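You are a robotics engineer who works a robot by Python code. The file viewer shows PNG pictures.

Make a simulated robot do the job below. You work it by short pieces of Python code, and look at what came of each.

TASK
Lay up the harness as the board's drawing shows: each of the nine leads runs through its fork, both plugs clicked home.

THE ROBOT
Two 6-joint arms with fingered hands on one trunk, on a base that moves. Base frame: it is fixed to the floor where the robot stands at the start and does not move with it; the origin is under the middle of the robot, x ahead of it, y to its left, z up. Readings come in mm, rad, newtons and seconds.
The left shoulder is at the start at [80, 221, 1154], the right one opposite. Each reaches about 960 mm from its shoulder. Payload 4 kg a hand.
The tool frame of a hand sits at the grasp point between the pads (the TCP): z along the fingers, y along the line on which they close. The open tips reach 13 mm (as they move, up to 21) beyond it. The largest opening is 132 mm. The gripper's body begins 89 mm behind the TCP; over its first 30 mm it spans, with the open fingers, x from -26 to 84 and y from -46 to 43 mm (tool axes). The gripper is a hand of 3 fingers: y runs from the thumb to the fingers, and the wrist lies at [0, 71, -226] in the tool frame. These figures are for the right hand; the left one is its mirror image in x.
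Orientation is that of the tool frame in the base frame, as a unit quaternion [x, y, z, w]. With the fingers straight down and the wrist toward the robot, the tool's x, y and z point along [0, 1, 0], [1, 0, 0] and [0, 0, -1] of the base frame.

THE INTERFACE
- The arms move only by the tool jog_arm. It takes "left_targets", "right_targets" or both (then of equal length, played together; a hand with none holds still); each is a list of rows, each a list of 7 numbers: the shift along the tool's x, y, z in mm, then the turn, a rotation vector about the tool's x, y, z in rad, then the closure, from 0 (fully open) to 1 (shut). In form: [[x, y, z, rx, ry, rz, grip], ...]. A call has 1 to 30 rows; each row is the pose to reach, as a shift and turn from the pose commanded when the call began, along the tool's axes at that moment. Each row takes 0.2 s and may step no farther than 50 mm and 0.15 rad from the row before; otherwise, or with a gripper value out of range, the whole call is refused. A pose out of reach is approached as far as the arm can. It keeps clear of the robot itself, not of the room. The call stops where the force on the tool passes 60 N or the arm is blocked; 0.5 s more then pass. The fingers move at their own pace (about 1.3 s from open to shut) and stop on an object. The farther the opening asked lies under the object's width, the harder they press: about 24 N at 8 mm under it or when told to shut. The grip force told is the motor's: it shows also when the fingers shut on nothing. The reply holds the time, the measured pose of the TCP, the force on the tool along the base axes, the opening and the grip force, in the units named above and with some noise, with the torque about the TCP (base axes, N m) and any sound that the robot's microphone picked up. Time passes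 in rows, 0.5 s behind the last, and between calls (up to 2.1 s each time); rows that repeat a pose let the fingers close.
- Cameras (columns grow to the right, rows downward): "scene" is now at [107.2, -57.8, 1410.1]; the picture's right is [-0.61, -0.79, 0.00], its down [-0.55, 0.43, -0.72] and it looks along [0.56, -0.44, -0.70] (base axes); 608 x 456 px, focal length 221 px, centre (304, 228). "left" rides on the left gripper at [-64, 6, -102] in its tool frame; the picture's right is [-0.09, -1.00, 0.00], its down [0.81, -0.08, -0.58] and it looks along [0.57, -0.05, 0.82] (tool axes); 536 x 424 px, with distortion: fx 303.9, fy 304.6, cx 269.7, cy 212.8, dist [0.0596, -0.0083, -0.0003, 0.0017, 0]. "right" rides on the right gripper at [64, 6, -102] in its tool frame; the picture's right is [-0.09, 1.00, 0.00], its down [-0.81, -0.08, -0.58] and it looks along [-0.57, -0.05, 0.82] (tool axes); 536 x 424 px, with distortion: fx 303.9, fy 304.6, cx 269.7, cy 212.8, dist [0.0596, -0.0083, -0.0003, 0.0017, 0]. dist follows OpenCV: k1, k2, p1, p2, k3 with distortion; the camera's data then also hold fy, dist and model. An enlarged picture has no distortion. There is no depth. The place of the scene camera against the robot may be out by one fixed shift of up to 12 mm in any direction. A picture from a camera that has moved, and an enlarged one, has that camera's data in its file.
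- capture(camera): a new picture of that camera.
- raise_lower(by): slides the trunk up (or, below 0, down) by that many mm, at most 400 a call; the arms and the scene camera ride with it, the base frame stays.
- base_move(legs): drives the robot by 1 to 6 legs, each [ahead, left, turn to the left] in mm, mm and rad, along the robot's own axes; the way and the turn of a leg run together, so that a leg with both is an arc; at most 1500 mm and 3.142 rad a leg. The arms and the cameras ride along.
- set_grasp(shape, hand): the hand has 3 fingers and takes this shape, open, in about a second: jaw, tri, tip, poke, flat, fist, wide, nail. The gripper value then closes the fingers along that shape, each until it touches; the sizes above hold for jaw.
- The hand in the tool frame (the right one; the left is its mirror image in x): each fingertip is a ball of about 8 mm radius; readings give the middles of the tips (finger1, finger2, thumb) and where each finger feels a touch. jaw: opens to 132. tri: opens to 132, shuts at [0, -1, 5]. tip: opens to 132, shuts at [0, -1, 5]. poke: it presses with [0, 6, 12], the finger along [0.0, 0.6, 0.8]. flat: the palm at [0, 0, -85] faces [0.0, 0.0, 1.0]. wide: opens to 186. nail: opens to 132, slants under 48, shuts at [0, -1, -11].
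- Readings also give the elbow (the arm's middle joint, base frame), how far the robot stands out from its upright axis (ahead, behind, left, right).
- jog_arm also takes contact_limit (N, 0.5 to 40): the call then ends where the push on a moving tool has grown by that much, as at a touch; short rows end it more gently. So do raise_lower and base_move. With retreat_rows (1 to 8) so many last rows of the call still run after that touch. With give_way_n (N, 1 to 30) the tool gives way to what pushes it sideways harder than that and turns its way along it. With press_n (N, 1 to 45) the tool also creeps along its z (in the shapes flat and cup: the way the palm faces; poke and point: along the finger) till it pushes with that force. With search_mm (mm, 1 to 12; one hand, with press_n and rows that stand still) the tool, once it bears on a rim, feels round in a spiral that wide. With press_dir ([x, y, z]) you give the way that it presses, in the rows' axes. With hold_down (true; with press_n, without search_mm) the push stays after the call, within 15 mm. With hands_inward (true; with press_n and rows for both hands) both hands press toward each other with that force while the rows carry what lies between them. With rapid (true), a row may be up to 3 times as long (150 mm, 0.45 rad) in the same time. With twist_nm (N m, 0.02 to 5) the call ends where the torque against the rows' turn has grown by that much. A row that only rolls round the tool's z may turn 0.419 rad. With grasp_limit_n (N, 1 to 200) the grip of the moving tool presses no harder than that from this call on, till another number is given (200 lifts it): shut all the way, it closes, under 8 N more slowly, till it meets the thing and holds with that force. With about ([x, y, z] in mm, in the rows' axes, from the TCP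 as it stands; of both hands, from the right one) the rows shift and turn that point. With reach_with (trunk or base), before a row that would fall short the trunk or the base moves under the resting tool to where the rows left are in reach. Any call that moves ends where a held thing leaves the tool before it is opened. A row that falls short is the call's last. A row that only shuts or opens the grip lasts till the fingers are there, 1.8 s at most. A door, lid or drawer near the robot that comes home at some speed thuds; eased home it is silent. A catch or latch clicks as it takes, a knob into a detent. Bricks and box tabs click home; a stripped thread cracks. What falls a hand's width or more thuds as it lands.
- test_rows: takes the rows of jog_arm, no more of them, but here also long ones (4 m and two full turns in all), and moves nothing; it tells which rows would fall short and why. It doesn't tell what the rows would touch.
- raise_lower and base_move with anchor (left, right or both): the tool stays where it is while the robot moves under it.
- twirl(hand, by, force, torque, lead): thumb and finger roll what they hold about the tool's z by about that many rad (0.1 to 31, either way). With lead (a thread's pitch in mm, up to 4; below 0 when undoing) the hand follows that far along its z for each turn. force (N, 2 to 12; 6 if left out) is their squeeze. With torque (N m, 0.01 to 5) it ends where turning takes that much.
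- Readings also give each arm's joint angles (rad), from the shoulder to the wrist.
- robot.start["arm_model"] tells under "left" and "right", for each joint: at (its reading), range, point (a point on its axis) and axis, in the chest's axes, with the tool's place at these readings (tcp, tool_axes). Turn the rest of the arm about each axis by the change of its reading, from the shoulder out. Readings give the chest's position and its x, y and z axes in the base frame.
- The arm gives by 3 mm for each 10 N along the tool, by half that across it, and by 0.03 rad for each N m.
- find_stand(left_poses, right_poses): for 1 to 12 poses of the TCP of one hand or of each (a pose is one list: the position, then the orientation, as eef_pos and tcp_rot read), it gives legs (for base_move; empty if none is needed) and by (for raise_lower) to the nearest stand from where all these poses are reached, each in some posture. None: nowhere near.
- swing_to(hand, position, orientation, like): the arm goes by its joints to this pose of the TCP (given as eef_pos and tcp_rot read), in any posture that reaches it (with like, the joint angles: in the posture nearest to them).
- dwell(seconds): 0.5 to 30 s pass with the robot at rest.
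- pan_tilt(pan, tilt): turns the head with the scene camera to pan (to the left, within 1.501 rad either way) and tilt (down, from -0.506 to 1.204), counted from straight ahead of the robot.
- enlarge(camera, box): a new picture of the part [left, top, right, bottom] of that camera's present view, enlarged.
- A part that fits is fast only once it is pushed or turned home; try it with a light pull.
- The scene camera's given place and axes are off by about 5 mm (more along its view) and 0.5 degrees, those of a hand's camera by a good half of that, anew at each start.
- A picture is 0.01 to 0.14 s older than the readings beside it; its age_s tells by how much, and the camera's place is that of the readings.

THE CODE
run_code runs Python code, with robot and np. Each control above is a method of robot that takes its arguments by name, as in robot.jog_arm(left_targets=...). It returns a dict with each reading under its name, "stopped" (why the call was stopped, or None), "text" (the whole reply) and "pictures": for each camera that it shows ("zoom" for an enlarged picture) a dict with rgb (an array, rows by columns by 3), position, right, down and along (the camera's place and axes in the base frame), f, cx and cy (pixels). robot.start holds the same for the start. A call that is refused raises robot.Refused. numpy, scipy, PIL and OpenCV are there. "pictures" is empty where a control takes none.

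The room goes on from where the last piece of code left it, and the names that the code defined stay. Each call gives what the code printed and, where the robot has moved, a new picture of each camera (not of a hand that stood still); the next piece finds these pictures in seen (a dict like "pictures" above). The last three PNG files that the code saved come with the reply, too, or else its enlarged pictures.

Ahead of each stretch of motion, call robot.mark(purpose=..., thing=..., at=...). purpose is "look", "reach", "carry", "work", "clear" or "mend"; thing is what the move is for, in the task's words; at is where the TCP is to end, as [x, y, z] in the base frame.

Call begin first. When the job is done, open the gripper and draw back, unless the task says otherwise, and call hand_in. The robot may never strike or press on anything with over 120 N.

Request:
begin()

```text
The code runs in /workdir/runs/start0.
t: 0.0
left_eef_pos: [573.1, 401.9, 593.9]
left_tcp_rot: [0.685, 0.685, 0.223, 0.104]
left_contact_force: [0.0, -0.8, -1.2]
left_ft_torque: [0.03, -0.01, -0.04]
left_grip_width: 131.8
left_grasp_force: 0.0
left_shape: jaw
left_fingertips: [[-11.4, 73.5, 5.2], [11.5, 73.4, 4.7], [-0.3, -75.5, 3.1]]
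left_joint angles: [0.3, 0.255, 0.0, 1.497, -0.227, -1.922, -0.302]
left_elbow: [205.5, 263.0, 799.8]
right_eef_pos: [236.0, -339.3, 1222.7]
right_tcp_rot: [0.707, 0.707, -0.001, -0.001]
right_contact_force: [0.2, -0.4, -0.6]
right_ft_torque: [-0.03, 0.03, 0.05]
right_grip_width: 131.7
right_grasp_force: 0.0
right_shape: jaw
right_fingertips: [[10.8, 74.1, 4.6], [-11.4, 73.5, 6.2], [0.1, -74.6, 4.6]]
right_joint angles: [0.489, 1.401, 0.0, 2.215, 0.34, 2.005, -0.239]
right_elbow: [412.2, -397.7, 1128.6]
trunk travel left (down, up): [-406.0, 434.0]
robot x, y, heading: [0.9, -2.1, 0.004]
stands out: [654.0, 290.0, 423.0, 472.0]
chest position: [3.0, -0.8, 1153.7]
chest axes: [[1.0, 0.0, -0.0026], [0.0, 1.0, 0.0003], [0.0026, -0.0003, 1.0]]
head pan, tilt: [-0.663, 0.77]
at 0 s; pictures: scene, right, left
```

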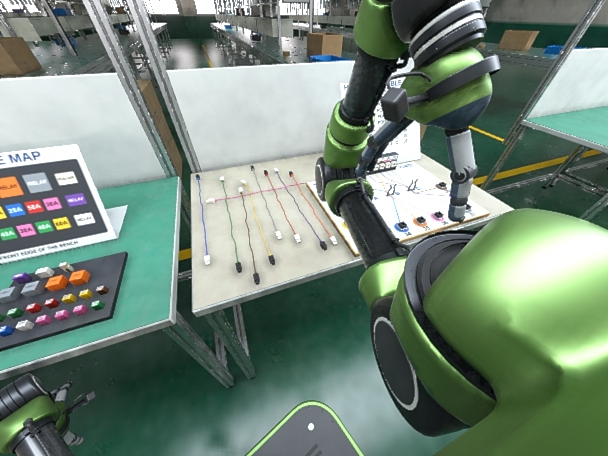

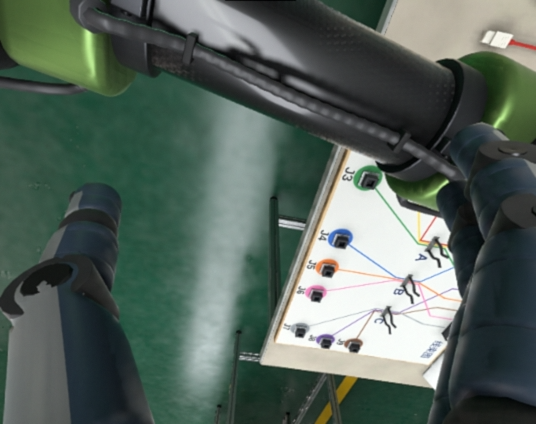

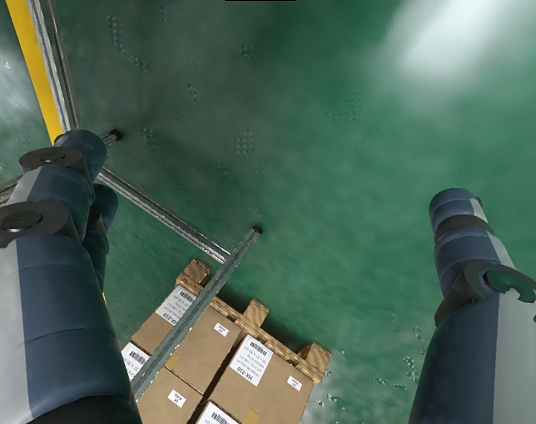

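```python
import json
s=robot.start
for k,v in s.items():
    if k not in('pictures','text'): print(k,v)
for k,p in s['pictures'].items():
    print(k,{a:b for a,b in p.items() if a!='rgb'})
from PIL import Image
for i,b in enumerate([[180,140,360,300],[330,70,510,250]]):
    r=robot.enlarge(camera='scene',box=b)
    print({a:b for a,b in r['pictures']['zoom'].items() if a!='rgb'}, r['pictures']['zoom']['rgb'].shape)
r=robot.enlarge(camera='right',box=[260,130,480,380])
```

```text
stopped None
t 0.0
left_eef_pos [573.1, 401.9, 593.9]
left_tcp_rot [0.685, 0.685, 0.223, 0.104]
left_contact_force [0.0, -0.8, -1.2]
left_ft_torque [0.03, -0.01, -0.04]
left_grip_width 131.8
left_grasp_force 0.0
left_shape jaw
left_fingertips [[-11.4, 73.5, 5.2], [11.5, 73.4, 4.7], [-0.3, -75.5, 3.1]]
left_joint angles [0.3, 0.255, 0.0, 1.497, -0.227, -1.922, -0.302]
left_elbow [205.5, 263.0, 799.8]
right_eef_pos [236.0, -339.3, 1222.7]
right_tcp_rot [0.707, 0.707, -0.001, -0.001]
right_contact_force [0.2, -0.4, -0.6]
right_ft_torque [-0.03, 0.03, 0.05]
right_grip_width 131.7
right_grasp_force 0.0
right_shape jaw
right_fingertips [[10.8, 74.1, 4.6], [-11.4, 73.5, 6.2], [0.1, -74.6, 4.6]]
right_joint angles [0.489, 1.401, 0.0, 2.215, 0.34, 2.005, -0.239]
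right_elbow [412.2, -397.7, 1128.6]
trunk travel left (down, up) [-406.0, 434.0]
robot x, y, heading [0.9, -2.1, 0.004]
stands out [654.0, 290.0, 423.0, 472.0]
chest position [3.0, -0.8, 1153.7]
chest axes [[1.0, 0.0, -0.0026], [0.0, 1.0, 0.0003], [0.0026, -0.0003, 1.0]]
head pan, tilt [-0.663, 0.77]
arm_model {'left': {'at': [0.29985, 0.25429, 0.0, 1.49802, -0.22707, -1.92073, -0.30107], 'range': [[-1.8675, 1.8675], [-1.15192, 2.16421], [0.0, 0.0], [0.03491, 2.56563], [-2.86234, 2.86234], [-2.00713, 2.00713], [-3.00197, 3.00197]], 'point': [[76.7, 221.2, 103.9], [77.0, 221.2, 0.3], [104.3, 229.5, -108.5], [203.1, 259.8, -352.8], [312.6, 293.6, -370.1], [531.0, 361.2, -327.6], [515.3, 371.7, -395.0]], 'axis': [[-0.0026, 0.0003, 1.0], [0.2953, -0.9554, 0.0011], [0.0, 0.0, 0.0], [0.2953, -0.9554, 0.0011], [-0.9392, -0.2905, -0.1829], [0.3271, -0.9189, -0.2203], [0.2243, -0.1509, 0.9628]], 'slides': [False, False, False, False, False, False, False], 'tcp': [570.5, 401.0, -557.3], 'tool_axes': [[-0.0402, 0.9857, 0.1639], [0.8901, -0.0392, 0.4541], [0.4541, 0.1641, -0.8757]]}, 'right': {'at': [0.48887, 1.4022, 0.0, 2.215, 0.33982, 2.00591, -0.23876], 'range': [[-1.8675, 1.8675], [-1.15192, 2.16421], [0.0, 0.0], [0.03491, 2.56563], [-2.86234, 2.86234], [-2.00713, 2.00713], [-3.00197, 3.00197]], 'point': [[76.7, -220.4, 104.0], [77.0, -220.5, 0.4], [174.9, -272.6, -18.2], [409.0, -397.1, -24.2], [394.3, -389.4, 90.5], [299.7, -339.3, 296.9], [254.9, -339.3, 243.2]], 'axis': [[0.0026, -0.0003, -1.0], [-0.4697, -0.8828, -0.0009], [0.0, 0.0, 0.0], [-0.4697, -0.8828, -0.0009], [-0.4066, 0.2154, 0.8879], [-0.1817, -0.9715, 0.1524], [-0.6406, -0.0007, -0.7679]], 'slides': [False, False, False, False, False, False, False], 'tcp': [229.7, -339.5, 71.1], 'tool_axes': [[0.0001, 1.0, -0.001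], [1.0, -0.0001, 0.0029], [0.0029, -0.001, -1.0]]}}
scene {'position': array([ 107.2,  -57.8, 1410.1]), 'right': array([-0.615 , -0.7885,  0.0014]), 'down': array([-0.5503,  0.428 , -0.7169]), 'along': array([ 0.5647, -0.4417, -0.6972]), 'f': 221.4, 'cx': 304.0, 'cy': 228.0, 'age_s': 0.104}
right {'position': array([ 242.6, -276.6, 1325.2]), 'right': array([ 0.9957, -0.0926, -0.0022]), 'down': array([-0.0744, -0.8141,  0.5759]), 'along': array([-0.0551, -0.5732, -0.8175]), 'f': 303.9, 'cx': 269.7, 'cy': 212.8, 'fy': 304.6, 'dist': array([ 0.0596, -0.0083, -0.0003,  0.0017,  0.    ]), 'model': 'radial', 'age_s': 0.105}
left {'position': array([535.5, 319.9, 674.5]), 'right': array([-0.8855, -0.0539, -0.4614]), 'down': array([-0.3585,  0.7109,  0.605 ]), 'along': array([ 0.2954,  0.7012, -0.6489]), 'f': 303.9, 'cx': 269.7, 'cy': 212.8, 'fy': 304.6, 'dist': array([ 0.0596, -0.0083, -0.0003,  0.0017,  0.    ]), 'model': 'radial', 'age_s': 0.093}
{'position': array([ 107.2,  -57.8, 1410.1]), 'right': array([-0.615 , -0.7885,  0.0014]), 'down': array([-0.5503,  0.428 , -0.7169]), 'along': array([ 0.5647, -0.4417, -0.6972]), 'f': 631.1, 'cx': 400.9, 'cy': 250.8, 'age_s': 0.104} (456, 608, 3)
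{'position': array([ 107.2,  -57.8, 1410.1]), 'right': array([-0.615 , -0.7885,  0.0014]), 'down': array([-0.5503,  0.428 , -0.7169]), 'along': array([ 0.5647, -0.4417, -0.6972]), 'f': 561.0, 'cx': 10.1, 'cy': 400.3, 'age_s': 0.104} (456, 608, 3)
at 0 s; pictures: 002_zoom.png, 003_zoom.png, 004_zoom.png
```

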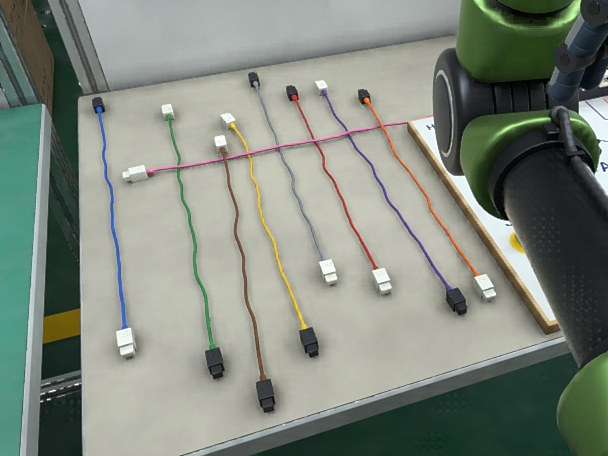

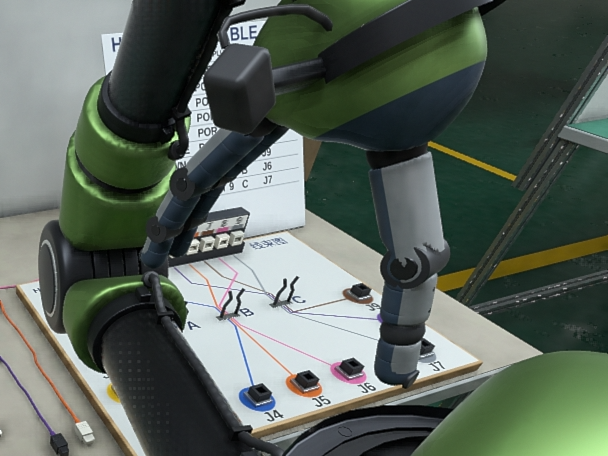

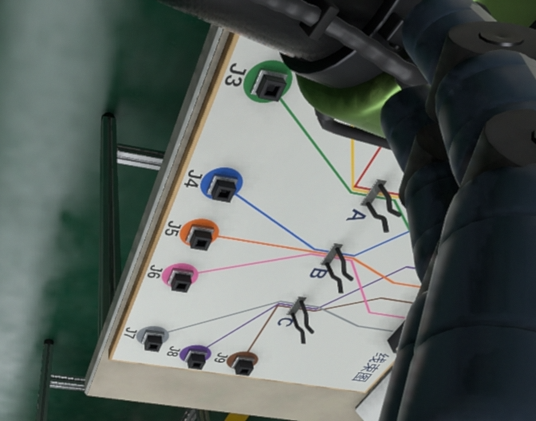

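```python
import cv2
from scipy.spatial.transform import Rotation as Rot
np.set_printoptions(precision=3,suppress=True,linewidth=150)
def ray(p,u,v):
    if 'dist' in p and p.get('dist') is not None:
        K=np.array([[p['f'],0,p['cx']],[0,p.get('fy',p['f']),p['cy']],[0,0,1]])
        x,y=cv2.undistortPoints(np.array([[[u,v]]],float),K,np.array(p['dist'],float))[0,0]
    else:
        x=(u-p['cx'])/p['f'];y=(v-p['cy'])/p.get('fy',p['f'])
    d=np.array(p['along'])+x*np.array(p['right'])+y*np.array(p['down'])
    return np.array(p['position'],float),d/np.linalg.norm(d)
def onz(p,u,v,z):
    o,d=ray(p,u,v);return o+d*(z-o[2])/d[2]
def tri(*obs):
    A=np.zeros((3,3));b=np.zeros(3);rs=[]
    for p,u,v in obs:
        o,d=ray(p,u,v);M=np.eye(3)-np.outer(d,d);A+=M;b+=M@o;rs.append((o,M))
    X=np.linalg.solve(A,b)
    return X,[round(float(np.linalg.norm(M@(X-o))),1) for o,M in rs]
def proj(p,X):
    d=np.array(X,float)-p['position']
    x=d@p['right']/(d@p['along']);y=d@p['down']/(d@p['along'])
    if p.get('dist') is not None:
        k1,k2,p1,p2,k3=p['dist'];r2=x*x+y*y;k=1+k1*r2+k2*r2*r2
        x,y=x*k+2*p1*x*y+p2*(r2+2*x*x),y*k+p1*(r2+2*y*y)+2*p2*x*y
    return np.array([p['cx']+p['f']*x,p['cy']+p.get('fy',p['f'])*y])
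def zoom(cam,box): return robot.enlarge(camera=cam,box=[int(x) for x in box])['pictures']['zoom']
z1=zoom('scene',[180,140,360,300]);z2=zoom('scene',[330,70,510,250]);z3=zoom('right',[260,130,480,380])
for a,b in [((258,393),(226,183)),((305,380),(200,236)),((349,368),(181,275)),((360,291),(243,364)),((481,362),(110,358))]:
    print(tri((z2,*a),(z3,*b)))
```

```text
(array([ 338.608, -655.883,  889.073]), [5.9, 5.9])
(array([ 315.687, -743.988,  879.231]), [3.3, 3.3])
(array([ 292.082, -817.664,  877.213]), [5.0, 5.0])
(array([  391.215, -1052.656,   862.159]), [3.3, 3.3])
(array([  183.032, -1046.356,   843.065]), [2.1, 2.1])
at 0 s; pictures: 005_zoom.png, 006_zoom.png, 007_zoom.png
```

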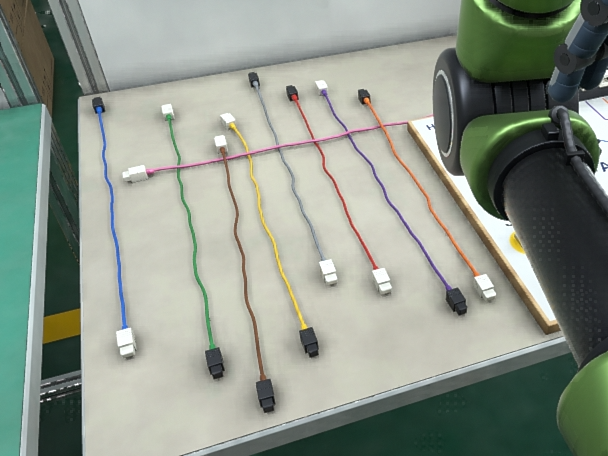

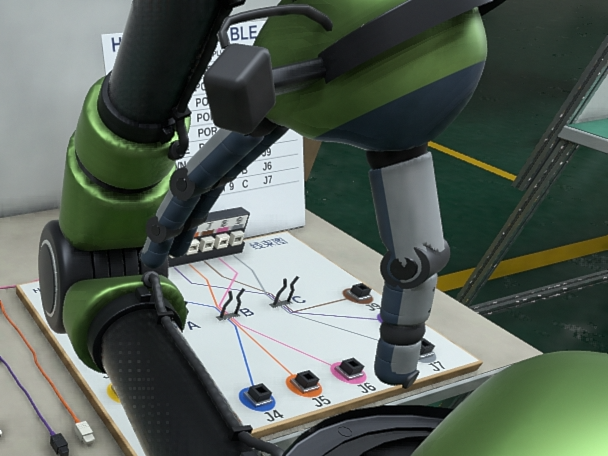

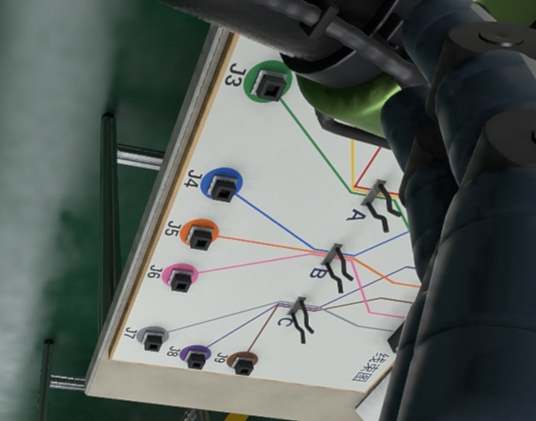

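```python
S=robot.start['pictures']['scene']
Z=835
for n,uv in dict(FL=(193,313),F2=(357,260),BL=(191,176),BR=(422,153),FR=(514,209),nb_corner=(176,319),nb2=(0,367),nb_back=(180,177)).items(): print(n,onz(S,*uv,Z))
for n,uv in dict(blueW=(126,342),blueK=(98,104),grnK=(214,362),grnW=(167,111),brnK=(266,394),brnW=(221,145),pinkW=(134,174),orW=(485,287),orK=(364,96),boardFL=(546,327),boardBL=(409,122)).items(): print(n,onz(z1,*uv,Z+10))
for n,uv in dict(boardFR=(481,362),boardBR=(290,230),J4=(258,393),hdr9=(236,240)).items(): print(n,onz(z2,*uv,Z+20))
zoom('scene',[0,300,130,456]);zoom('scene',[160,280,360,430]);zoom('scene',[335,70,435,180])
```

```text
FL [498.286  11.898 835.   ]
F2 [ 349.991 -466.303  835.   ]
BL [1201.755 -209.61   835.   ]
BR [  643.931 -1334.445   835.   ]
FR [  133.121 -1169.588   835.   ]
nb_corner [509.308  52.322 835.   ]
nb2 [639.486 397.433 835.   ]
nb_back [1225.257 -164.299  835.   ]
blueW [638.21  -83.459 845.   ]
blueK [1158.292 -231.03   845.   ]
grnK [ 552.917 -148.863  845.   ]
grnW [1066.174 -313.944  845.   ]
brnK [ 482.519 -173.452  845.   ]
brnW [ 921.714 -340.326  845.   ]
pinkW [ 932.574 -206.183  845.   ]
orW [ 452.614 -457.604  845.   ]
orK [ 904.44  -600.297  845.   ]
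boardFL [ 364.604 -469.892  845.   ]
boardBL [ 793.599 -610.896  845.   ]
boardFR [  181.011 -1029.559   855.   ]
boardBR [  599.744 -1176.44    855.   ]
J4 [ 349.592 -700.493  855.   ]
hdr9 [  642.557 -1052.786   855.   ]
at 0 s; pictures: 008_zoom.png, 009_zoom.png, 010_zoom.png
```

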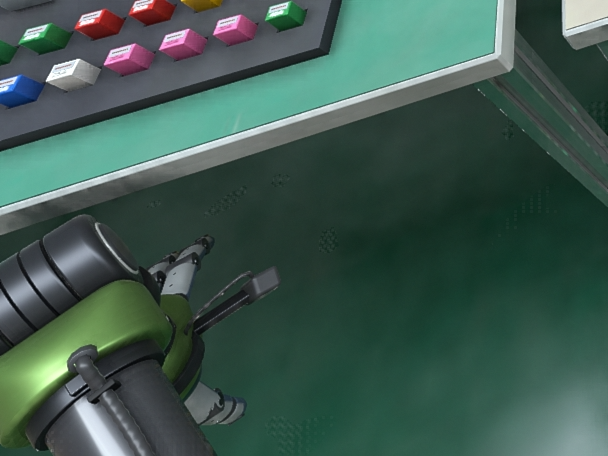

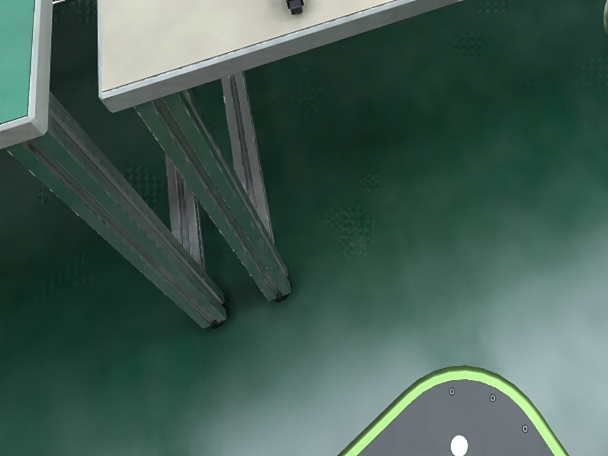

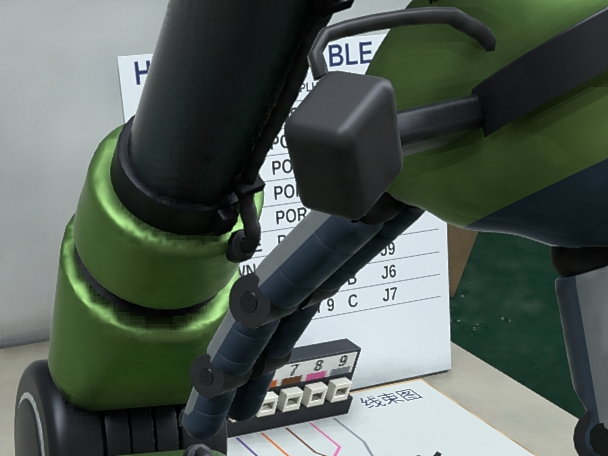

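```python
def montage(ims,name,cols=2):
    h=max(i.shape[0] for i in ims);w=max(i.shape[1] for i in ims)
    rows=(len(ims)+cols-1)//cols
    M=np.zeros((rows*h,cols*w,3),np.uint8)
    for k,i in enumerate(ims):
        M[(k//cols)*h:(k//cols)*h+i.shape[0],(k%cols)*w:(k%cols)*w+i.shape[1]]=i
    Image.fromarray(M).save(name)
a=[zoom('scene',b)['rgb'] for b in ([195,235,295,310],[260,200,360,275],[190,160,290,235],[380,170,480,245])]
montage(a,'m1.png')
a=[zoom('right',b)['rgb'] for b in ([300,220,390,291],[370,230,460,301],[285,285,375,356],[335,150,425,221])]
montage(a,'m2.png')
```

```text
at 0 s; pictures: m1.png, m2.png
```

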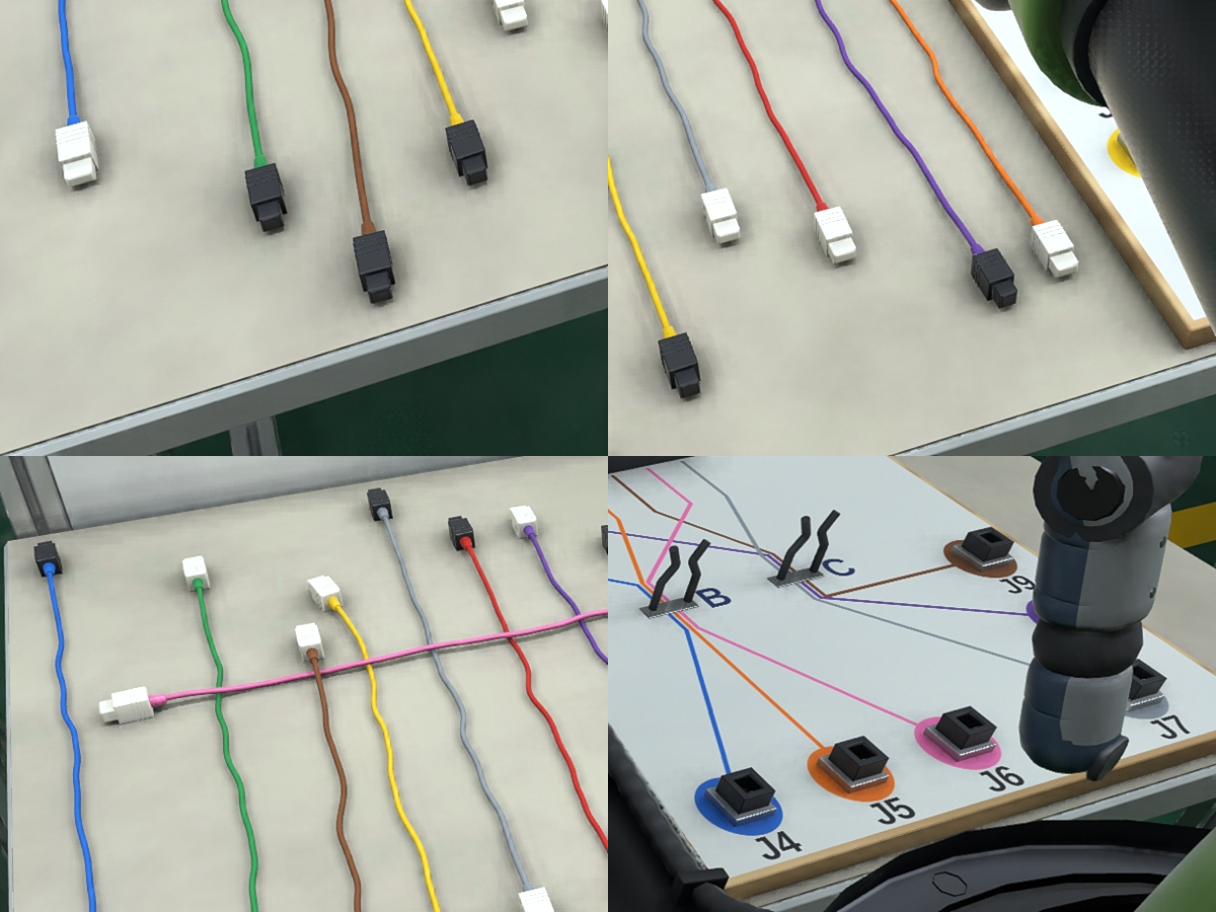

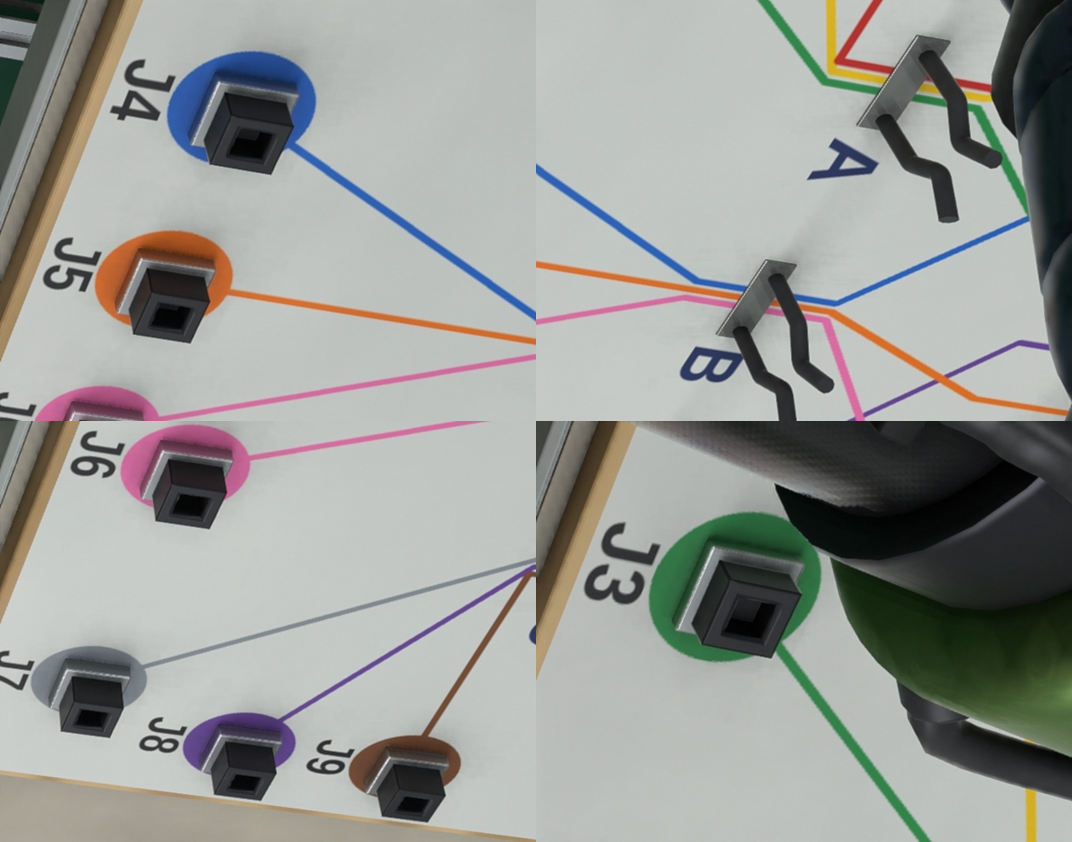

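```python
AM=robot.start['arm_model']
JI=[0,1,3,4,5,6]
def rotm(a,t):
    K=np.array([[0,-a[2],a[1]],[a[2],0,-a[0]],[-a[1],a[0],0]])
    return np.eye(3)+np.sin(t)*K+(1-np.cos(t))*K@K
MOD={}
for h in('left','right'):
    m=AM[h];ax=np.array(m['axis']);ax[JI]/=np.linalg.norm(ax[JI],axis=1)[:,None]
    U,_,Vt=np.linalg.svd(np.array(m['tool_axes']).T)
    MOD[h]=dict(at=np.array(m['at']),pt=np.array(m['point']),ax=ax,tcp=np.array(m['tcp']),R=U@Vt,lo=np.array(m['range'])[JI,0],hi=np.array(m['range'])[JI,1])
def fk(h,q6):
    m=MOD[h];R=np.eye(3);t=np.zeros(3);P=[];A=[]
    for k,j in enumerate(JI):
        p=R@m['pt'][j]+t;a=R@m['ax'][j];P.append(p);A.append(a)
        Rj=rotm(a,q6[k]-m['at'][j]);R=Rj@R;t=Rj@(t-p)+p
    return R@m['tcp']+t,R@m['R'],np.array(P),np.array(A)
def ik(h,p,R,q0,it=60):
    m=MOD[h];q=np.array(q0,float)
    for i in range(it):
        x,Rx,P,A=fk(h,q)
        e=np.r_[(p-x)/300,Rot.from_matrix(R@Rx.T).as_rotvec()]
        if np.linalg.norm(e)<1e-4: break
        J=np.r_[np.cross(A,x-P).T/300,A.T]
        dq=J.T@np.linalg.solve(J@J.T+1e-3*np.eye(6),e)
        dq*=min(1,0.4/max(1e-9,np.abs(dq).max()))
        q=np.clip(q+dq,m['lo'],m['hi'])
    return q,np.linalg.norm(e)
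for h in('left','right'):
    x,R,P,A=fk(h,[0,0,0.5,0,0,0]);print(h,x,'\n',R,'\n',P,'\n',A)
    x,R,P,A=fk(h,[0,0,np.pi/2,0,0,0]);print(h,x,'\n',R,'\n',P,'\n',A)
    print('in tool frame',(P-x)@R,A@R)
```

```text
left [ 432.101  220.896 -840.213] 
 [[ 0.     0.362  0.932]
 [ 1.     0.    -0.   ]
 [-0.     0.932 -0.362]] 
 [[  76.7    221.2    103.9  ]
 [  77.008  221.19     0.3  ]
 [ 115.893  221.087 -374.612]
 [ 135.371  221.022 -488.86 ]
 [ 247.355  220.979 -692.658]
 [ 281.051  220.889 -754.011]] 
 [[-0.003  0.     1.   ]
 [-0.    -1.     0.   ]
 [-0.    -1.     0.   ]
 [-0.482  0.     0.876]
 [-0.    -1.     0.   ]
 [-0.482  0.     0.876]]
left [ 676.095  221.057 -320.335] 
 [[ 0.    -0.645  0.764]
 [ 1.     0.     0.   ]
 [-0.     0.764  0.645]] 
 [[  76.7    221.2    103.9  ]
 [  77.008  221.19     0.3  ]
 [ 115.893  221.087 -374.612]
 [ 225.493  221.041 -412.292]
 [ 458.032  221.059 -411.723]
 [ 528.028  220.988 -411.566]] 
 [[-0.003  0.     1.   ]
 [-0.    -1.     0.   ]
 [-0.    -1.     0.   ]
 [-1.     0.    -0.003]
 [-0.    -1.     0.   ]
 [-1.     0.    -0.003]]
in tool frame [[  -0.068  710.737 -184.667]
 [  -0.048  631.346 -251.226]
 [  -0.036  319.688 -463.218]
 [  -0.054  220.223 -403.732]
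 [  -0.002   70.733 -225.61 ]
 [  -0.064   25.724 -172.003]] [[ 0.     0.766  0.643]
 [-1.    -0.     0.   ]
 [-1.    -0.     0.   ]
 [-0.     0.643 -0.766]
 [-1.    -0.     0.   ]
 [ 0.     0.643 -0.766]]
right [ 432.197 -220.803 -839.862] 
 [[ 0.     0.362  0.932]
 [ 1.     0.    -0.   ]
 [-0.     0.932 -0.362]] 
 [[  76.7   -220.4    104.   ]
 [  77.029 -220.478    0.4  ]
 [ 115.939 -220.599 -374.437]
 [ 135.345 -220.645 -488.695]
 [ 247.428 -220.722 -692.404]
 [ 281.106 -220.709 -753.695]] 
 [[ 0.003 -0.    -1.   ]
 [-0.    -1.     0.   ]
 [-0.    -1.     0.   ]
 [ 0.482 -0.    -0.876]
 [-0.    -1.     0.   ]
 [ 0.482 -0.    -0.876]]
right [ 676.01  -220.641 -320.031] 
 [[ 0.    -0.645  0.764]
 [ 1.     0.     0.   ]
 [-0.     0.764  0.645]] 
 [[  76.7   -220.4    104.   ]
 [  77.029 -220.478    0.4  ]
 [ 115.939 -220.599 -374.437]
 [ 225.514 -220.627 -412.185]
 [ 458.021 -220.642 -411.486]
 [ 527.954 -220.611 -411.315]] 
 [[ 0.003 -0.    -1.   ]
 [-0.    -1.     0.   ]
 [-0.    -1.     0.   ]
 [ 1.    -0.     0.003]
 [-0.    -1.     0.   ]
 [ 1.    -0.     0.003]]
in tool frame [[  -0.067  710.55  -184.644]
 [  -0.104  631.154 -251.197]
 [  -0.07   319.565 -463.161]
 [  -0.057  220.056 -403.751]
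 [  -0.017   70.663 -225.589]
 [   0.03    25.699 -172.026]] [[ 0.    -0.766 -0.643]
 [-1.    -0.     0.   ]
 [-1.    -0.     0.   ]
 [ 0.    -0.643  0.766]
 [-1.     0.     0.   ]
 [ 0.    -0.643  0.766]]
at 0 s; pictures: none, as the robot has not moved
```

```python
from scipy.spatial.transform import Slerp
from scipy.interpolate import PchipInterpolator
ST={k:v for k,v in robot.start.items() if k not in('pictures','text')}
def upd(r):
    for k,v in r.items():
        if k not in('pictures','text'): ST[k]=v
    return r
def pose(h): return np.array(ST[h+'_eef_pos'],float),Rot.from_quat(ST[h+'_tcp_rot']).as_matrix()
def joints(h): return np.array(ST[h+'_joint angles'])[JI]
def chest():
    U,_,Vt=np.linalg.svd(np.array(ST['chest axes']).T);return np.array(ST['chest position'],float),U@Vt
GR={'left':0.0,'right':0.0}
def torows(h,P,Rs,G,p0=None,R0=None):
    if p0 is None: p0,R0=pose(h)
    return [[*map(float,R0.T@(p-p0)),*map(float,Rot.from_matrix(R0.T@R).as_rotvec()),float(np.clip(g,0,1))] for p,R,g in zip(P,Rs,G)]
def curve(wps,vmax=42,wmax=0.13,n=None,ease=True):
    # wps: list of (p,R,g), first is the start; smooth path through them
    Ps=np.array([w[0] for w in wps],float);Gs=np.array([w[2] for w in wps],float)
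    Rr=Rot.from_matrix([w[1] for w in wps])
    d=[max(np.linalg.norm(Ps[i+1]-Ps[i])/vmax,(Rr[i].inv()*Rr[i+1]).magnitude()/wmax,0.3) for i in range(len(wps)-1)]
    T=np.r_[0,np.cumsum(d)]
    fp=PchipInterpolator(T,Ps);sl=Slerp(T,Rr)
    tt=np.linspace(0,T[-1],400);pp=fp(tt);rr=sl(tt)
    ds=np.maximum(np.linalg.norm(np.diff(pp,axis=0),axis=1)/vmax,(rr[:-1].inv()*rr[1:]).magnitude()/wmax)+1e-6
    s=np.r_[0,np.cumsum(ds)]
    N=n or int(np.ceil(s[-1]+(1.5 if ease else 0)))
    N=max(N,1)
    w=np.ones(N)
    if ease and N>=4: w[0]=0.5;w[-1]=0.35;w[-2]=0.75
    x=np.cumsum(w)/w.sum()*s[-1]
    t=np.clip(np.interp(x,s,tt),0,T[-1])
    return fp(t),sl(t).as_matrix(),np.interp(t,T,Gs)
def qpath(h,P,Rs,q0=None,ch=None):
    c,C=ch or chest();q=joints(h) if q0 is None else q0;out=[];er=[]
    for p,R in zip(P,Rs):
        q,e=ik(h,C.T@(p-c),C.T@R,q);out.append(q);er.append(e)
    return np.array(out),np.array(er)
def show(r=None,hs=('left','right')):
    print('t',ST['t'],'stopped',ST.get('stopped'),'base',ST['robot x, y, heading'],'chest',ST['chest position'])
    for h in hs: print(h,ST[h+'_eef_pos'],ST[h+'_tcp_rot'],'F',ST[h+'_contact_force'],'w',ST[h+'_grip_width'],ST[h+'_grasp_force'],'q',joints(h))
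def RZ(a): return rotm(np.array([0,0,1.]),a)
def RY(a): return rotm(np.array([0,1.,0]),a)
def RX(a): return rotm(np.array([1.,0,0]),a)
p0,R0=pose('left')
R1=RY(-0.15)@R0
W=[(p0,R0,0),(np.array([490,385,630.]),R0,0),(np.array([450,370,720.]),R1,0)]
P,Rs,G=curve(W)
print(qpath('left',P,Rs))
print(robot.test_rows(left_targets=torows('left',P,Rs,G))['text'])
for z in (150,250,350): print(onz(S,310,402,z))
```

```text
(array([[ 0.307,  0.215,  1.558, -0.23 , -1.943, -0.315],
       [ 0.316,  0.131,  1.699, -0.238, -1.996, -0.339],
       [ 0.323,  0.062,  1.836, -0.247, -2.007, -0.364],
       [ 0.335, -0.007,  1.99 , -0.236, -2.007, -0.38 ],
       [ 0.345, -0.049,  2.126, -0.224, -2.007, -0.394],
       [ 0.35 , -0.06 ,  2.215, -0.216, -2.007, -0.403],
       [ 0.35 , -0.06 ,  2.253, -0.213, -2.007, -0.407]]), array([0.   , 0.   , 0.069, 0.114, 0.171, 0.227, 0.257]))
left hand would fall short: row 3, 4, 5, 6, 7 (row 3: joint 5 at its end (1 is at the shoulder); short by 24.0 mm and 0.0 rad; the last pose is in reach with the trunk moved by 100.0 mm; with reach_with the robot looks for a place from which the rows are in reach)
left fingertips at the last pose, as now bent (base frame): [[514.0, 355.0, 757.0], [512.0, 378.0, 761.0], [391.0, 372.0, 673.0]]
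[ 222.704 -184.452  150.   ]
[ 213.538 -174.401  250.   ]
[ 204.372 -164.35   350.   ]
at 0 s; pictures: scene
```

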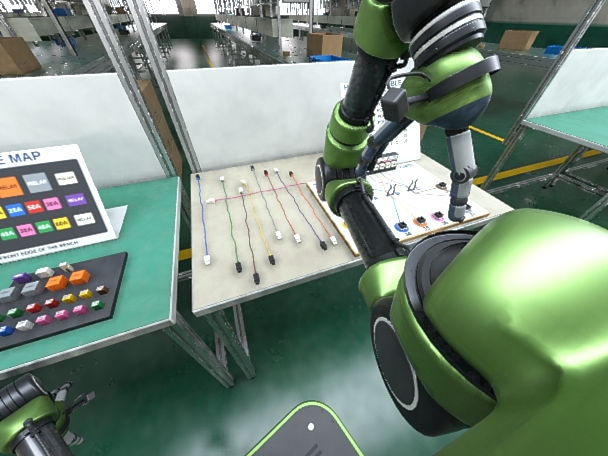

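```python
def frame(y,z):
    y=np.array(y,float);z=np.array(z,float);z/=np.linalg.norm(z);y=y-z*(y@z);y/=np.linalg.norm(y)
    return np.c_[np.cross(y,z),y,z]
R1=frame([0,1,0],[np.sin(.55),0,-np.cos(.55)])
Rm=Slerp([0,1],Rot.from_matrix([R0,R1]))(0.55).as_matrix()
W=[(p0,R0,0),(np.array([485,385,635.]),Rm,0),(np.array([430,360,730.]),R1,0)]
P,Rs,G=curve(W)
print(qpath('left',P,Rs))
rowsL=torows('left',P,Rs,G)
print(robot.test_rows(left_targets=rowsL)['text'])
```

```text
(array([[ 0.318,  0.247,  1.509, -0.183, -1.94 , -0.261],
       [ 0.35 ,  0.22 ,  1.556, -0.093, -1.981, -0.172],
       [ 0.383,  0.193,  1.607,  0.   , -2.007, -0.078],
       [ 0.417,  0.165,  1.661,  0.098, -2.007,  0.022],
       [ 0.453,  0.137,  1.715,  0.198, -2.007,  0.127],
       [ 0.489,  0.108,  1.77 ,  0.3  , -2.007,  0.237],
       [ 0.526,  0.078,  1.823,  0.403, -2.007,  0.351],
       [ 0.564,  0.048,  1.876,  0.506, -2.007,  0.468],
       [ 0.6  ,  0.018,  1.934,  0.608, -2.007,  0.591],
       [ 0.636, -0.011,  1.997,  0.71 , -2.007,  0.72 ],
       [ 0.67 , -0.04 ,  2.065,  0.808, -2.007,  0.855],
       [ 0.703, -0.068,  2.135,  0.9  , -2.007,  0.993],
       [ 0.726, -0.088,  2.189,  0.964, -2.007,  1.097],
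       [ 0.737, -0.097,  2.215,  0.991, -2.007,  1.146]]), array([0.   , 0.   , 0.016, 0.061, 0.098, 0.125, 0.14 , 0.143, 0.142, 0.134, 0.116, 0.088, 0.06 , 0.045]))
left hand would fall short: row 4, 5, 6, 7, 8, 9, 10, 11, 12, 13, 14 (row 4: joint 5 at its end (1 is at the shoulder); short by 15.0 mm and 0.122 rad; the last pose is in reach with the trunk moved by 50.0 mm; with reach_with the robot looks for a place from which the rows are in reach)
left fingertips at the last pose, as now bent (base frame): [[442.0, 433.0, 732.0], [422.0, 433.0, 719.0], [432.0, 284.0, 726.0]]
at 0 s; pictures: scene
```

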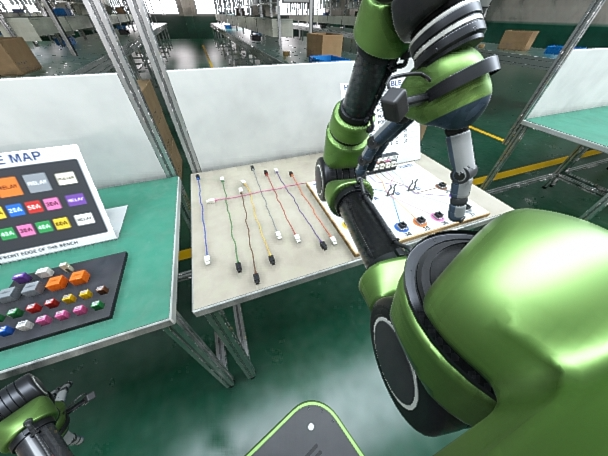

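```python
def fkw(h,q,ch=None):
    c,C=ch or chest();x,R,P,A=fk(h,q);return c+C@x,C@R,(C@P.T).T+c
def jcurve(h,qs,gs,vmax=42,wmax=0.13,n=None,ch=None):
    qs=np.array(qs);T=np.r_[0,np.cumsum(np.linalg.norm(np.diff(qs,axis=0),axis=1)+1e-3)]
    f=PchipInterpolator(T,qs);W=[]
    for t in np.linspace(0,T[-1],40):
        x,R,_=fkw(h,f(t),ch);W.append((x,R,np.interp(t,T,gs)))
    return W
R1=frame([-0.15,1,0],[np.sin(.8),0.1,-np.cos(.8)])
c,C=chest()
q1,e=ik('left',C.T@(np.array([470,330,750.])-c),C.T@R1,[.6,0,2,.9,-1.8,1.1]);print(q1,e)
W=jcurve('left',[joints('left'),q1],[0,0])
x0,Rx0,_=fkw('left',joints('left'));print(x0-p0)
P,Rs,G=curve(W);print(P)
rowsL=torows('left',P,Rs,G,x0,Rx0)
tr=robot.test_rows(left_targets=rowsL);print(tr['text'],tr.keys())
```

```text
[ 0.623 -0.236  2.291  0.979 -1.647  1.085] 1.978299317450315e-06
[-1.17  -1.587  1.033]
[[571.167 400.279 596.999]
 [568.979 400.049 602.041]
 [565.897 399.54  608.188]
 [561.918 398.657 615.323]
 [557.056 397.295 623.35 ]
 [551.349 395.337 632.19 ]
 [544.84  392.662 641.792]
 [537.588 389.143 652.127]
 [529.658 384.655 663.195]
 [521.118 379.077 675.022]
 [512.03  372.295 687.661]
 [502.453 364.208 701.193]
 [492.429 354.726 715.718]
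 [481.982 343.782 731.356]
 [473.87  334.585 743.894]
 [470.    330.    750.   ]]
every row is in reach
left fingertips at the last pose, as now bent (base frame): [[472.0, 405.0, 754.0], [456.0, 403.0, 737.0], [485.0, 256.0, 747.0]] dict_keys(['stopped', 'text', 'every row is in reach', 'left fingertips at the last pose, as now bent (base frame)', 'pictures'])
at 0 s; pictures: scene
```

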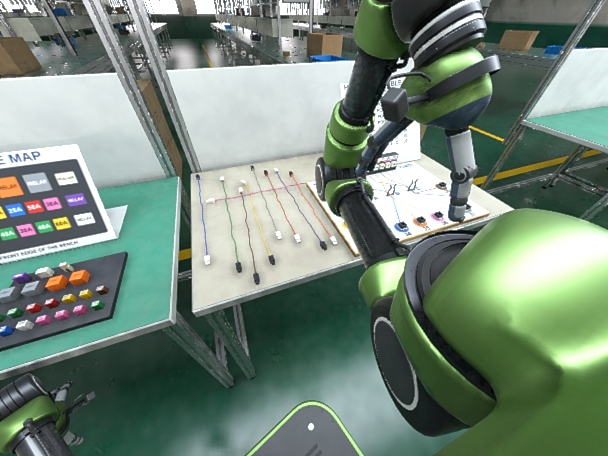

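```python
TH=-0.30
def B2W(u,v,z=0): return RZ(TH)@np.array([u,v,z],float)
def W2B(p): return RZ(-TH)@np.array(p,float)
def leg_to(u,v,hd):
    x,y,h=ST['robot x, y, heading'];t=B2W(u,v);th=hd-h
    d=RZ(-h-th/2)@np.array([t[0]-x,t[1]-y,0]);s=np.sinc(th/2/np.pi)
    return [float(d[0]/s),float(d[1]/s),float(th)]
robot.mark(purpose='reach',thing='pink lead',at=[470,330,750])
r=upd(robot.jog_arm(left_targets=rowsL));show()
if not r['stopped']:
    robot.mark(purpose='reach',thing='pink lead',at=[470,330,1040])
    r=upd(robot.raise_lower(by=290));show()
if not r['stopped']:
    robot.mark(purpose='reach',thing='pink lead',at=B2W(710,100,1040).tolist())
    r=upd(robot.base_move(legs=[leg_to(240,-230,TH)]));show()
    r=upd(robot.pan_tilt(pan=-0.15,tilt=1.0));print(r['text'])
```

```text
t 4.4 stopped None base [0.9, -2.1, 0.004] chest [1.8, -0.6, 1153.7]
left [472.2, 331.7, 748.9] [-0.065, 0.918, 0.027, 0.39] F [0.7, -0.6, 0.3] w 131.8 0.0 q [ 0.625 -0.232  2.288  0.977 -1.651  1.082]
right [236.4, -339.6, 1222.8] [0.707, 0.707, -0.002, -0.001] F [0.1, 0.6, 0.3] w 131.7 0.0 q [ 0.487  1.4    2.211  0.339  2.009 -0.236]
t 8.4 stopped None base [0.9, -2.1, 0.004] chest [2.5, -0.5, 1444.7]
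left [471.4, 331.8, 1038.8] [-0.065, 0.918, 0.027, 0.39] F [-0.1, 0.0, 0.4] w 131.8 0.0 q [ 0.628 -0.234  2.286  0.979 -1.651  1.079]
right [235.7, -341.3, 1511.6] [0.707, 0.707, -0.002, -0.001] F [0.4, 0.4, -0.3] w 131.7 0.1 q [ 0.489  1.396  2.218  0.34   2.007 -0.237]
t 11.1 stopped None base [159.8, -291.0, -0.305] chest [162.8, -291.5, 1443.6]
left [709.7, -115.0, 1038.9] [0.075, 0.918, -0.032, 0.389] F [-0.3, 0.2, 0.3] w 131.8 0.1 q [ 0.625 -0.232  2.29   0.977 -1.651  1.082]
right [282.6, -686.9, 1513.2] [0.806, 0.592, -0.001, -0.002] F [-0.8, -0.1, -0.2] w 131.7 0.0 q [ 0.487  1.4    2.215  0.339  2.007 -0.237]
t: 12.4
left_eef_pos: [709.3, -114.1, 1037.6]
left_tcp_rot: [0.075, 0.918, -0.033, 0.389]
left_contact_force: [0.3, 0.1, 0.2]
left_ft_torque: [0.03, -0.01, 0.0]
left_grip_width: 131.8
left_grasp_force: 0.0
left_shape: jaw
left_fingertips: [[-11.4, 73.5, 5.2], [11.5, 73.4, 4.7], [-0.3, -75.5, 3.1]]
left_joint angles: [0.627, -0.232, 0.0, 2.29, 0.979, -1.651, 1.082]
left_elbow: [254.8, -118.4, 1072.0]
right_eef_pos: [283.4, -684.8, 1513.1]
right_tcp_rot: [0.805, 0.593, -0.001, -0.001]
right_contact_force: [0.1, 1.3, -0.8]
right_ft_torque: [0.02, 0.01, 0.01]
right_grip_width: 131.7
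right_grasp_force: 0.1
right_shape: jaw
right_fingertips: [[10.8, 74.1, 4.6], [-11.4, 73.5, 6.2], [0.1, -74.6, 4.6]]
right_joint angles: [0.487, 1.4, 0.0, 2.215, 0.339, 2.007, -0.237]
right_elbow: [432.7, -791.0, 1418.7]
trunk travel left (down, up): [-696.0, 144.0]
robot x, y, heading: [159.7, -290.8, -0.304]
stands out: [499.0, 290.0, 445.0, 472.0]
chest position: [161.6, -290.9, 1443.6]
chest axes: [[0.954, -0.2998, -0.002], [0.2998, 0.954, 0.0006], [0.0017, -0.0012, 1.0]]
head pan, tilt: [-0.154, 1.0]
at 12 s; pictures: scene, right, left
```

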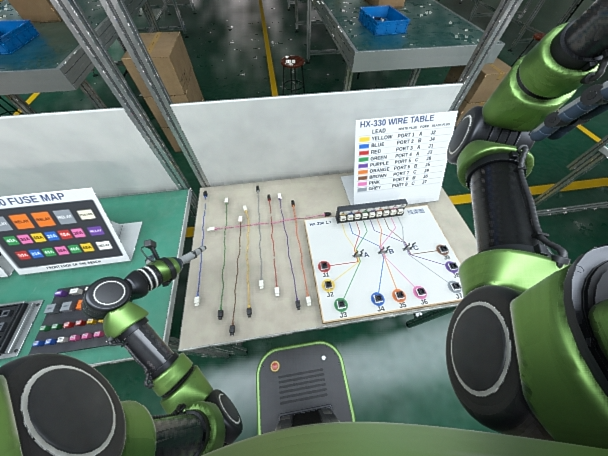

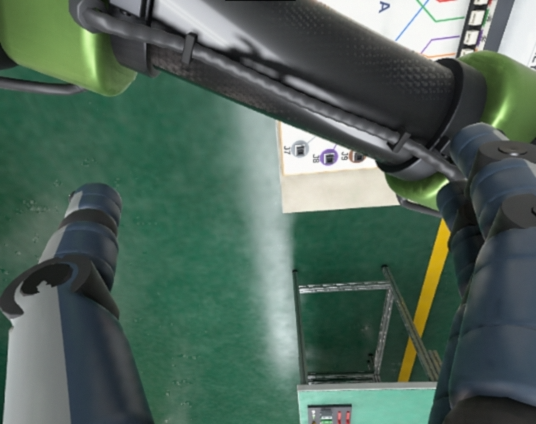

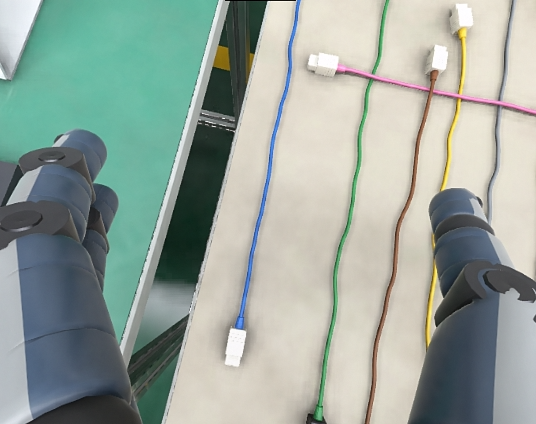

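```python
def save(p,name,sc=1):
    im=Image.fromarray(p['rgb'])
    if sc!=1: im=im.resize((int(im.width*sc),int(im.height*sc)),Image.BICUBIC)
    im.save(name)
sA=zoom('scene',[340,108,460,198]);sB=zoom('scene',[295,195,475,330]);sC=zoom('scene',[315,180,416,256])
save(sA,'a.png',1.5);save(sB,'b.png',2);save(sC,'c.png',2)
print({a:b for a,b in sC.items() if a!='rgb'})
```

```text
{'position': array([ 260.8, -334.2, 1680.3]), 'right': array([-0.442, -0.897, -0.   ]), 'down': array([-0.756,  0.372, -0.538]), 'along': array([ 0.483, -0.237, -0.843]), 'f': 1328.6, 'cx': -65.0, 'cy': 288.0, 'age_s': 0.099}
at 12 s; pictures: a.png, b.png, c.png
```

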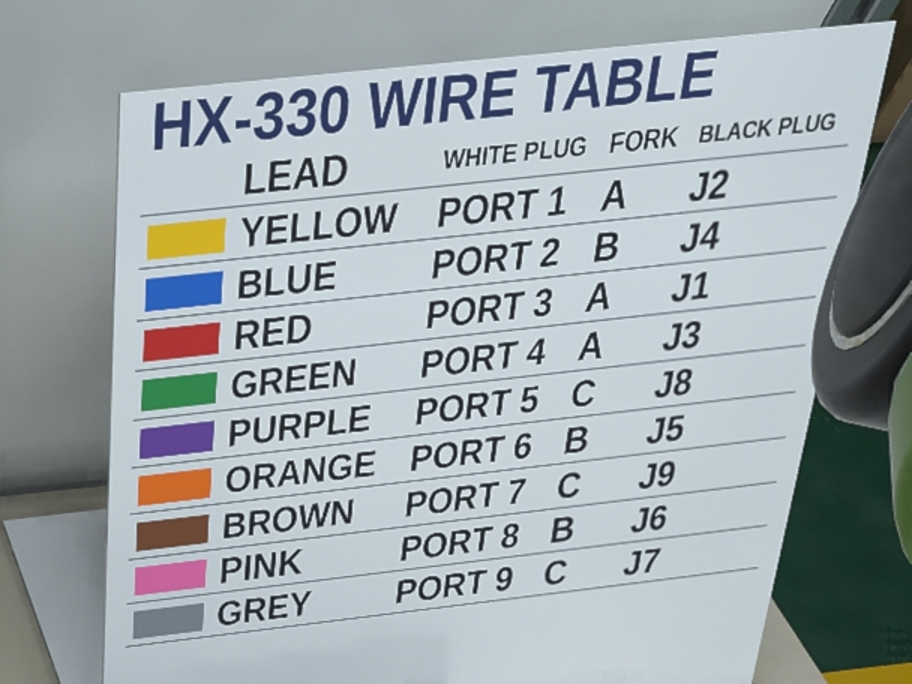

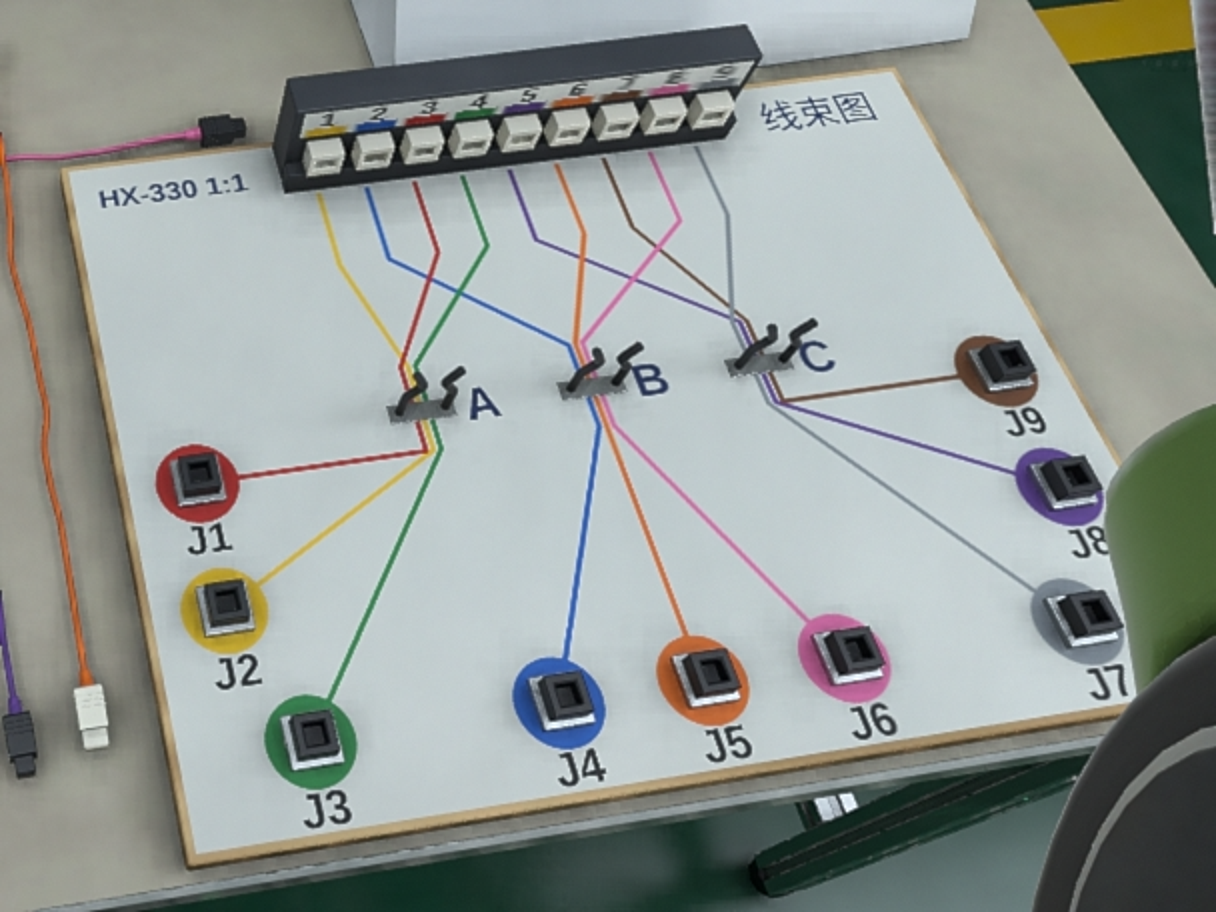

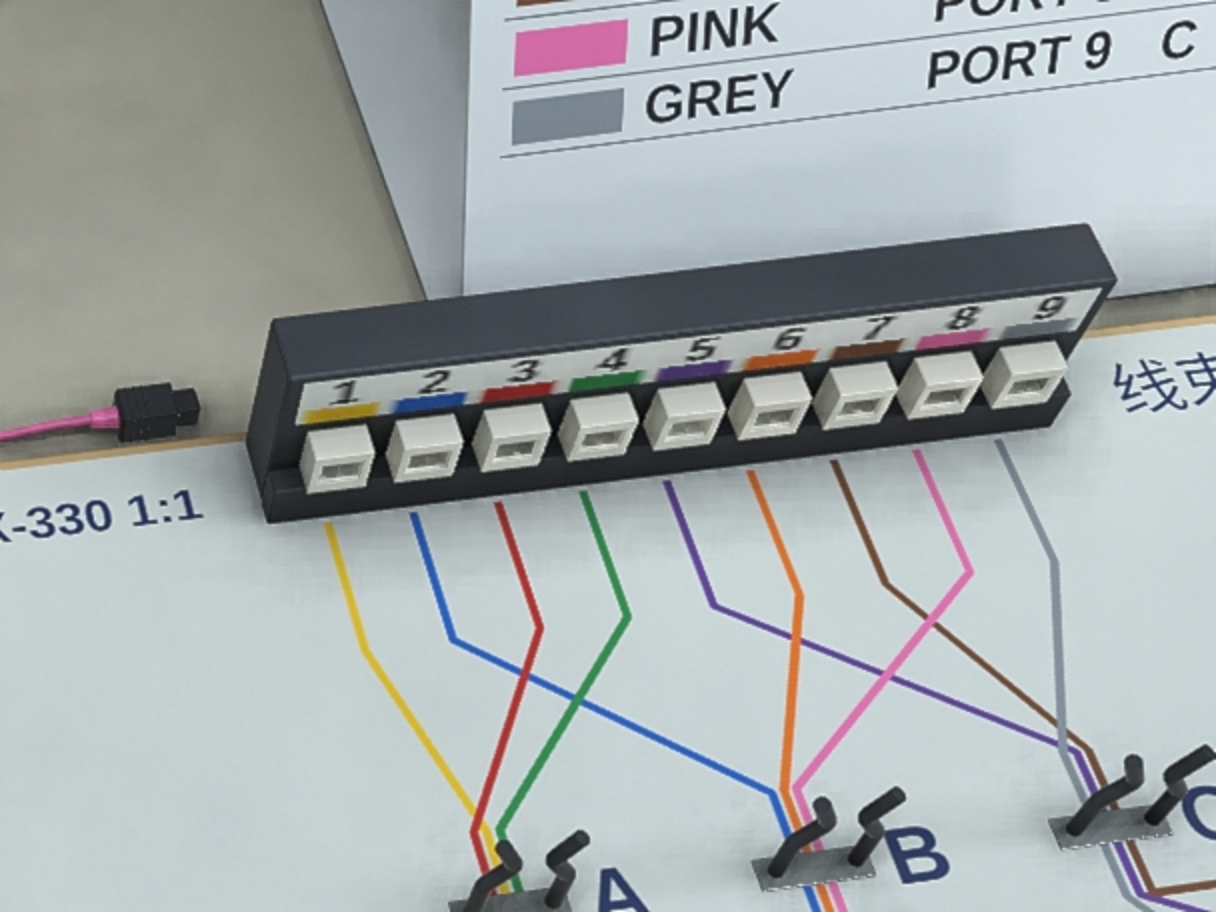

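```python
lA=zoom('left',[190,310,280,381]);lB=zoom('left',[280,30,370,101]);lC=zoom('left',[400,0,500,90]);lD=zoom('left',[270,353,360,424])
montage([x['rgb'] for x in (lA,lB,lC,lD)],'a.png')
sD=zoom('scene',[185,178,286,254]);sE=zoom('scene',[185,270,286,346]);sF=zoom('scene',[245,178,346,254]);sG=zoom('scene',[250,255,351,331])
montage([x['rgb'] for x in (sD,sF,sE,sG)],'b.png')
print(lA['rgb'].shape,lA['f'],lA['position'])
```

```text
(421, 536, 3) 1824.9 [ 681.8 -104.2 1155.7]
at 12 s; pictures: a.png, b.png
```

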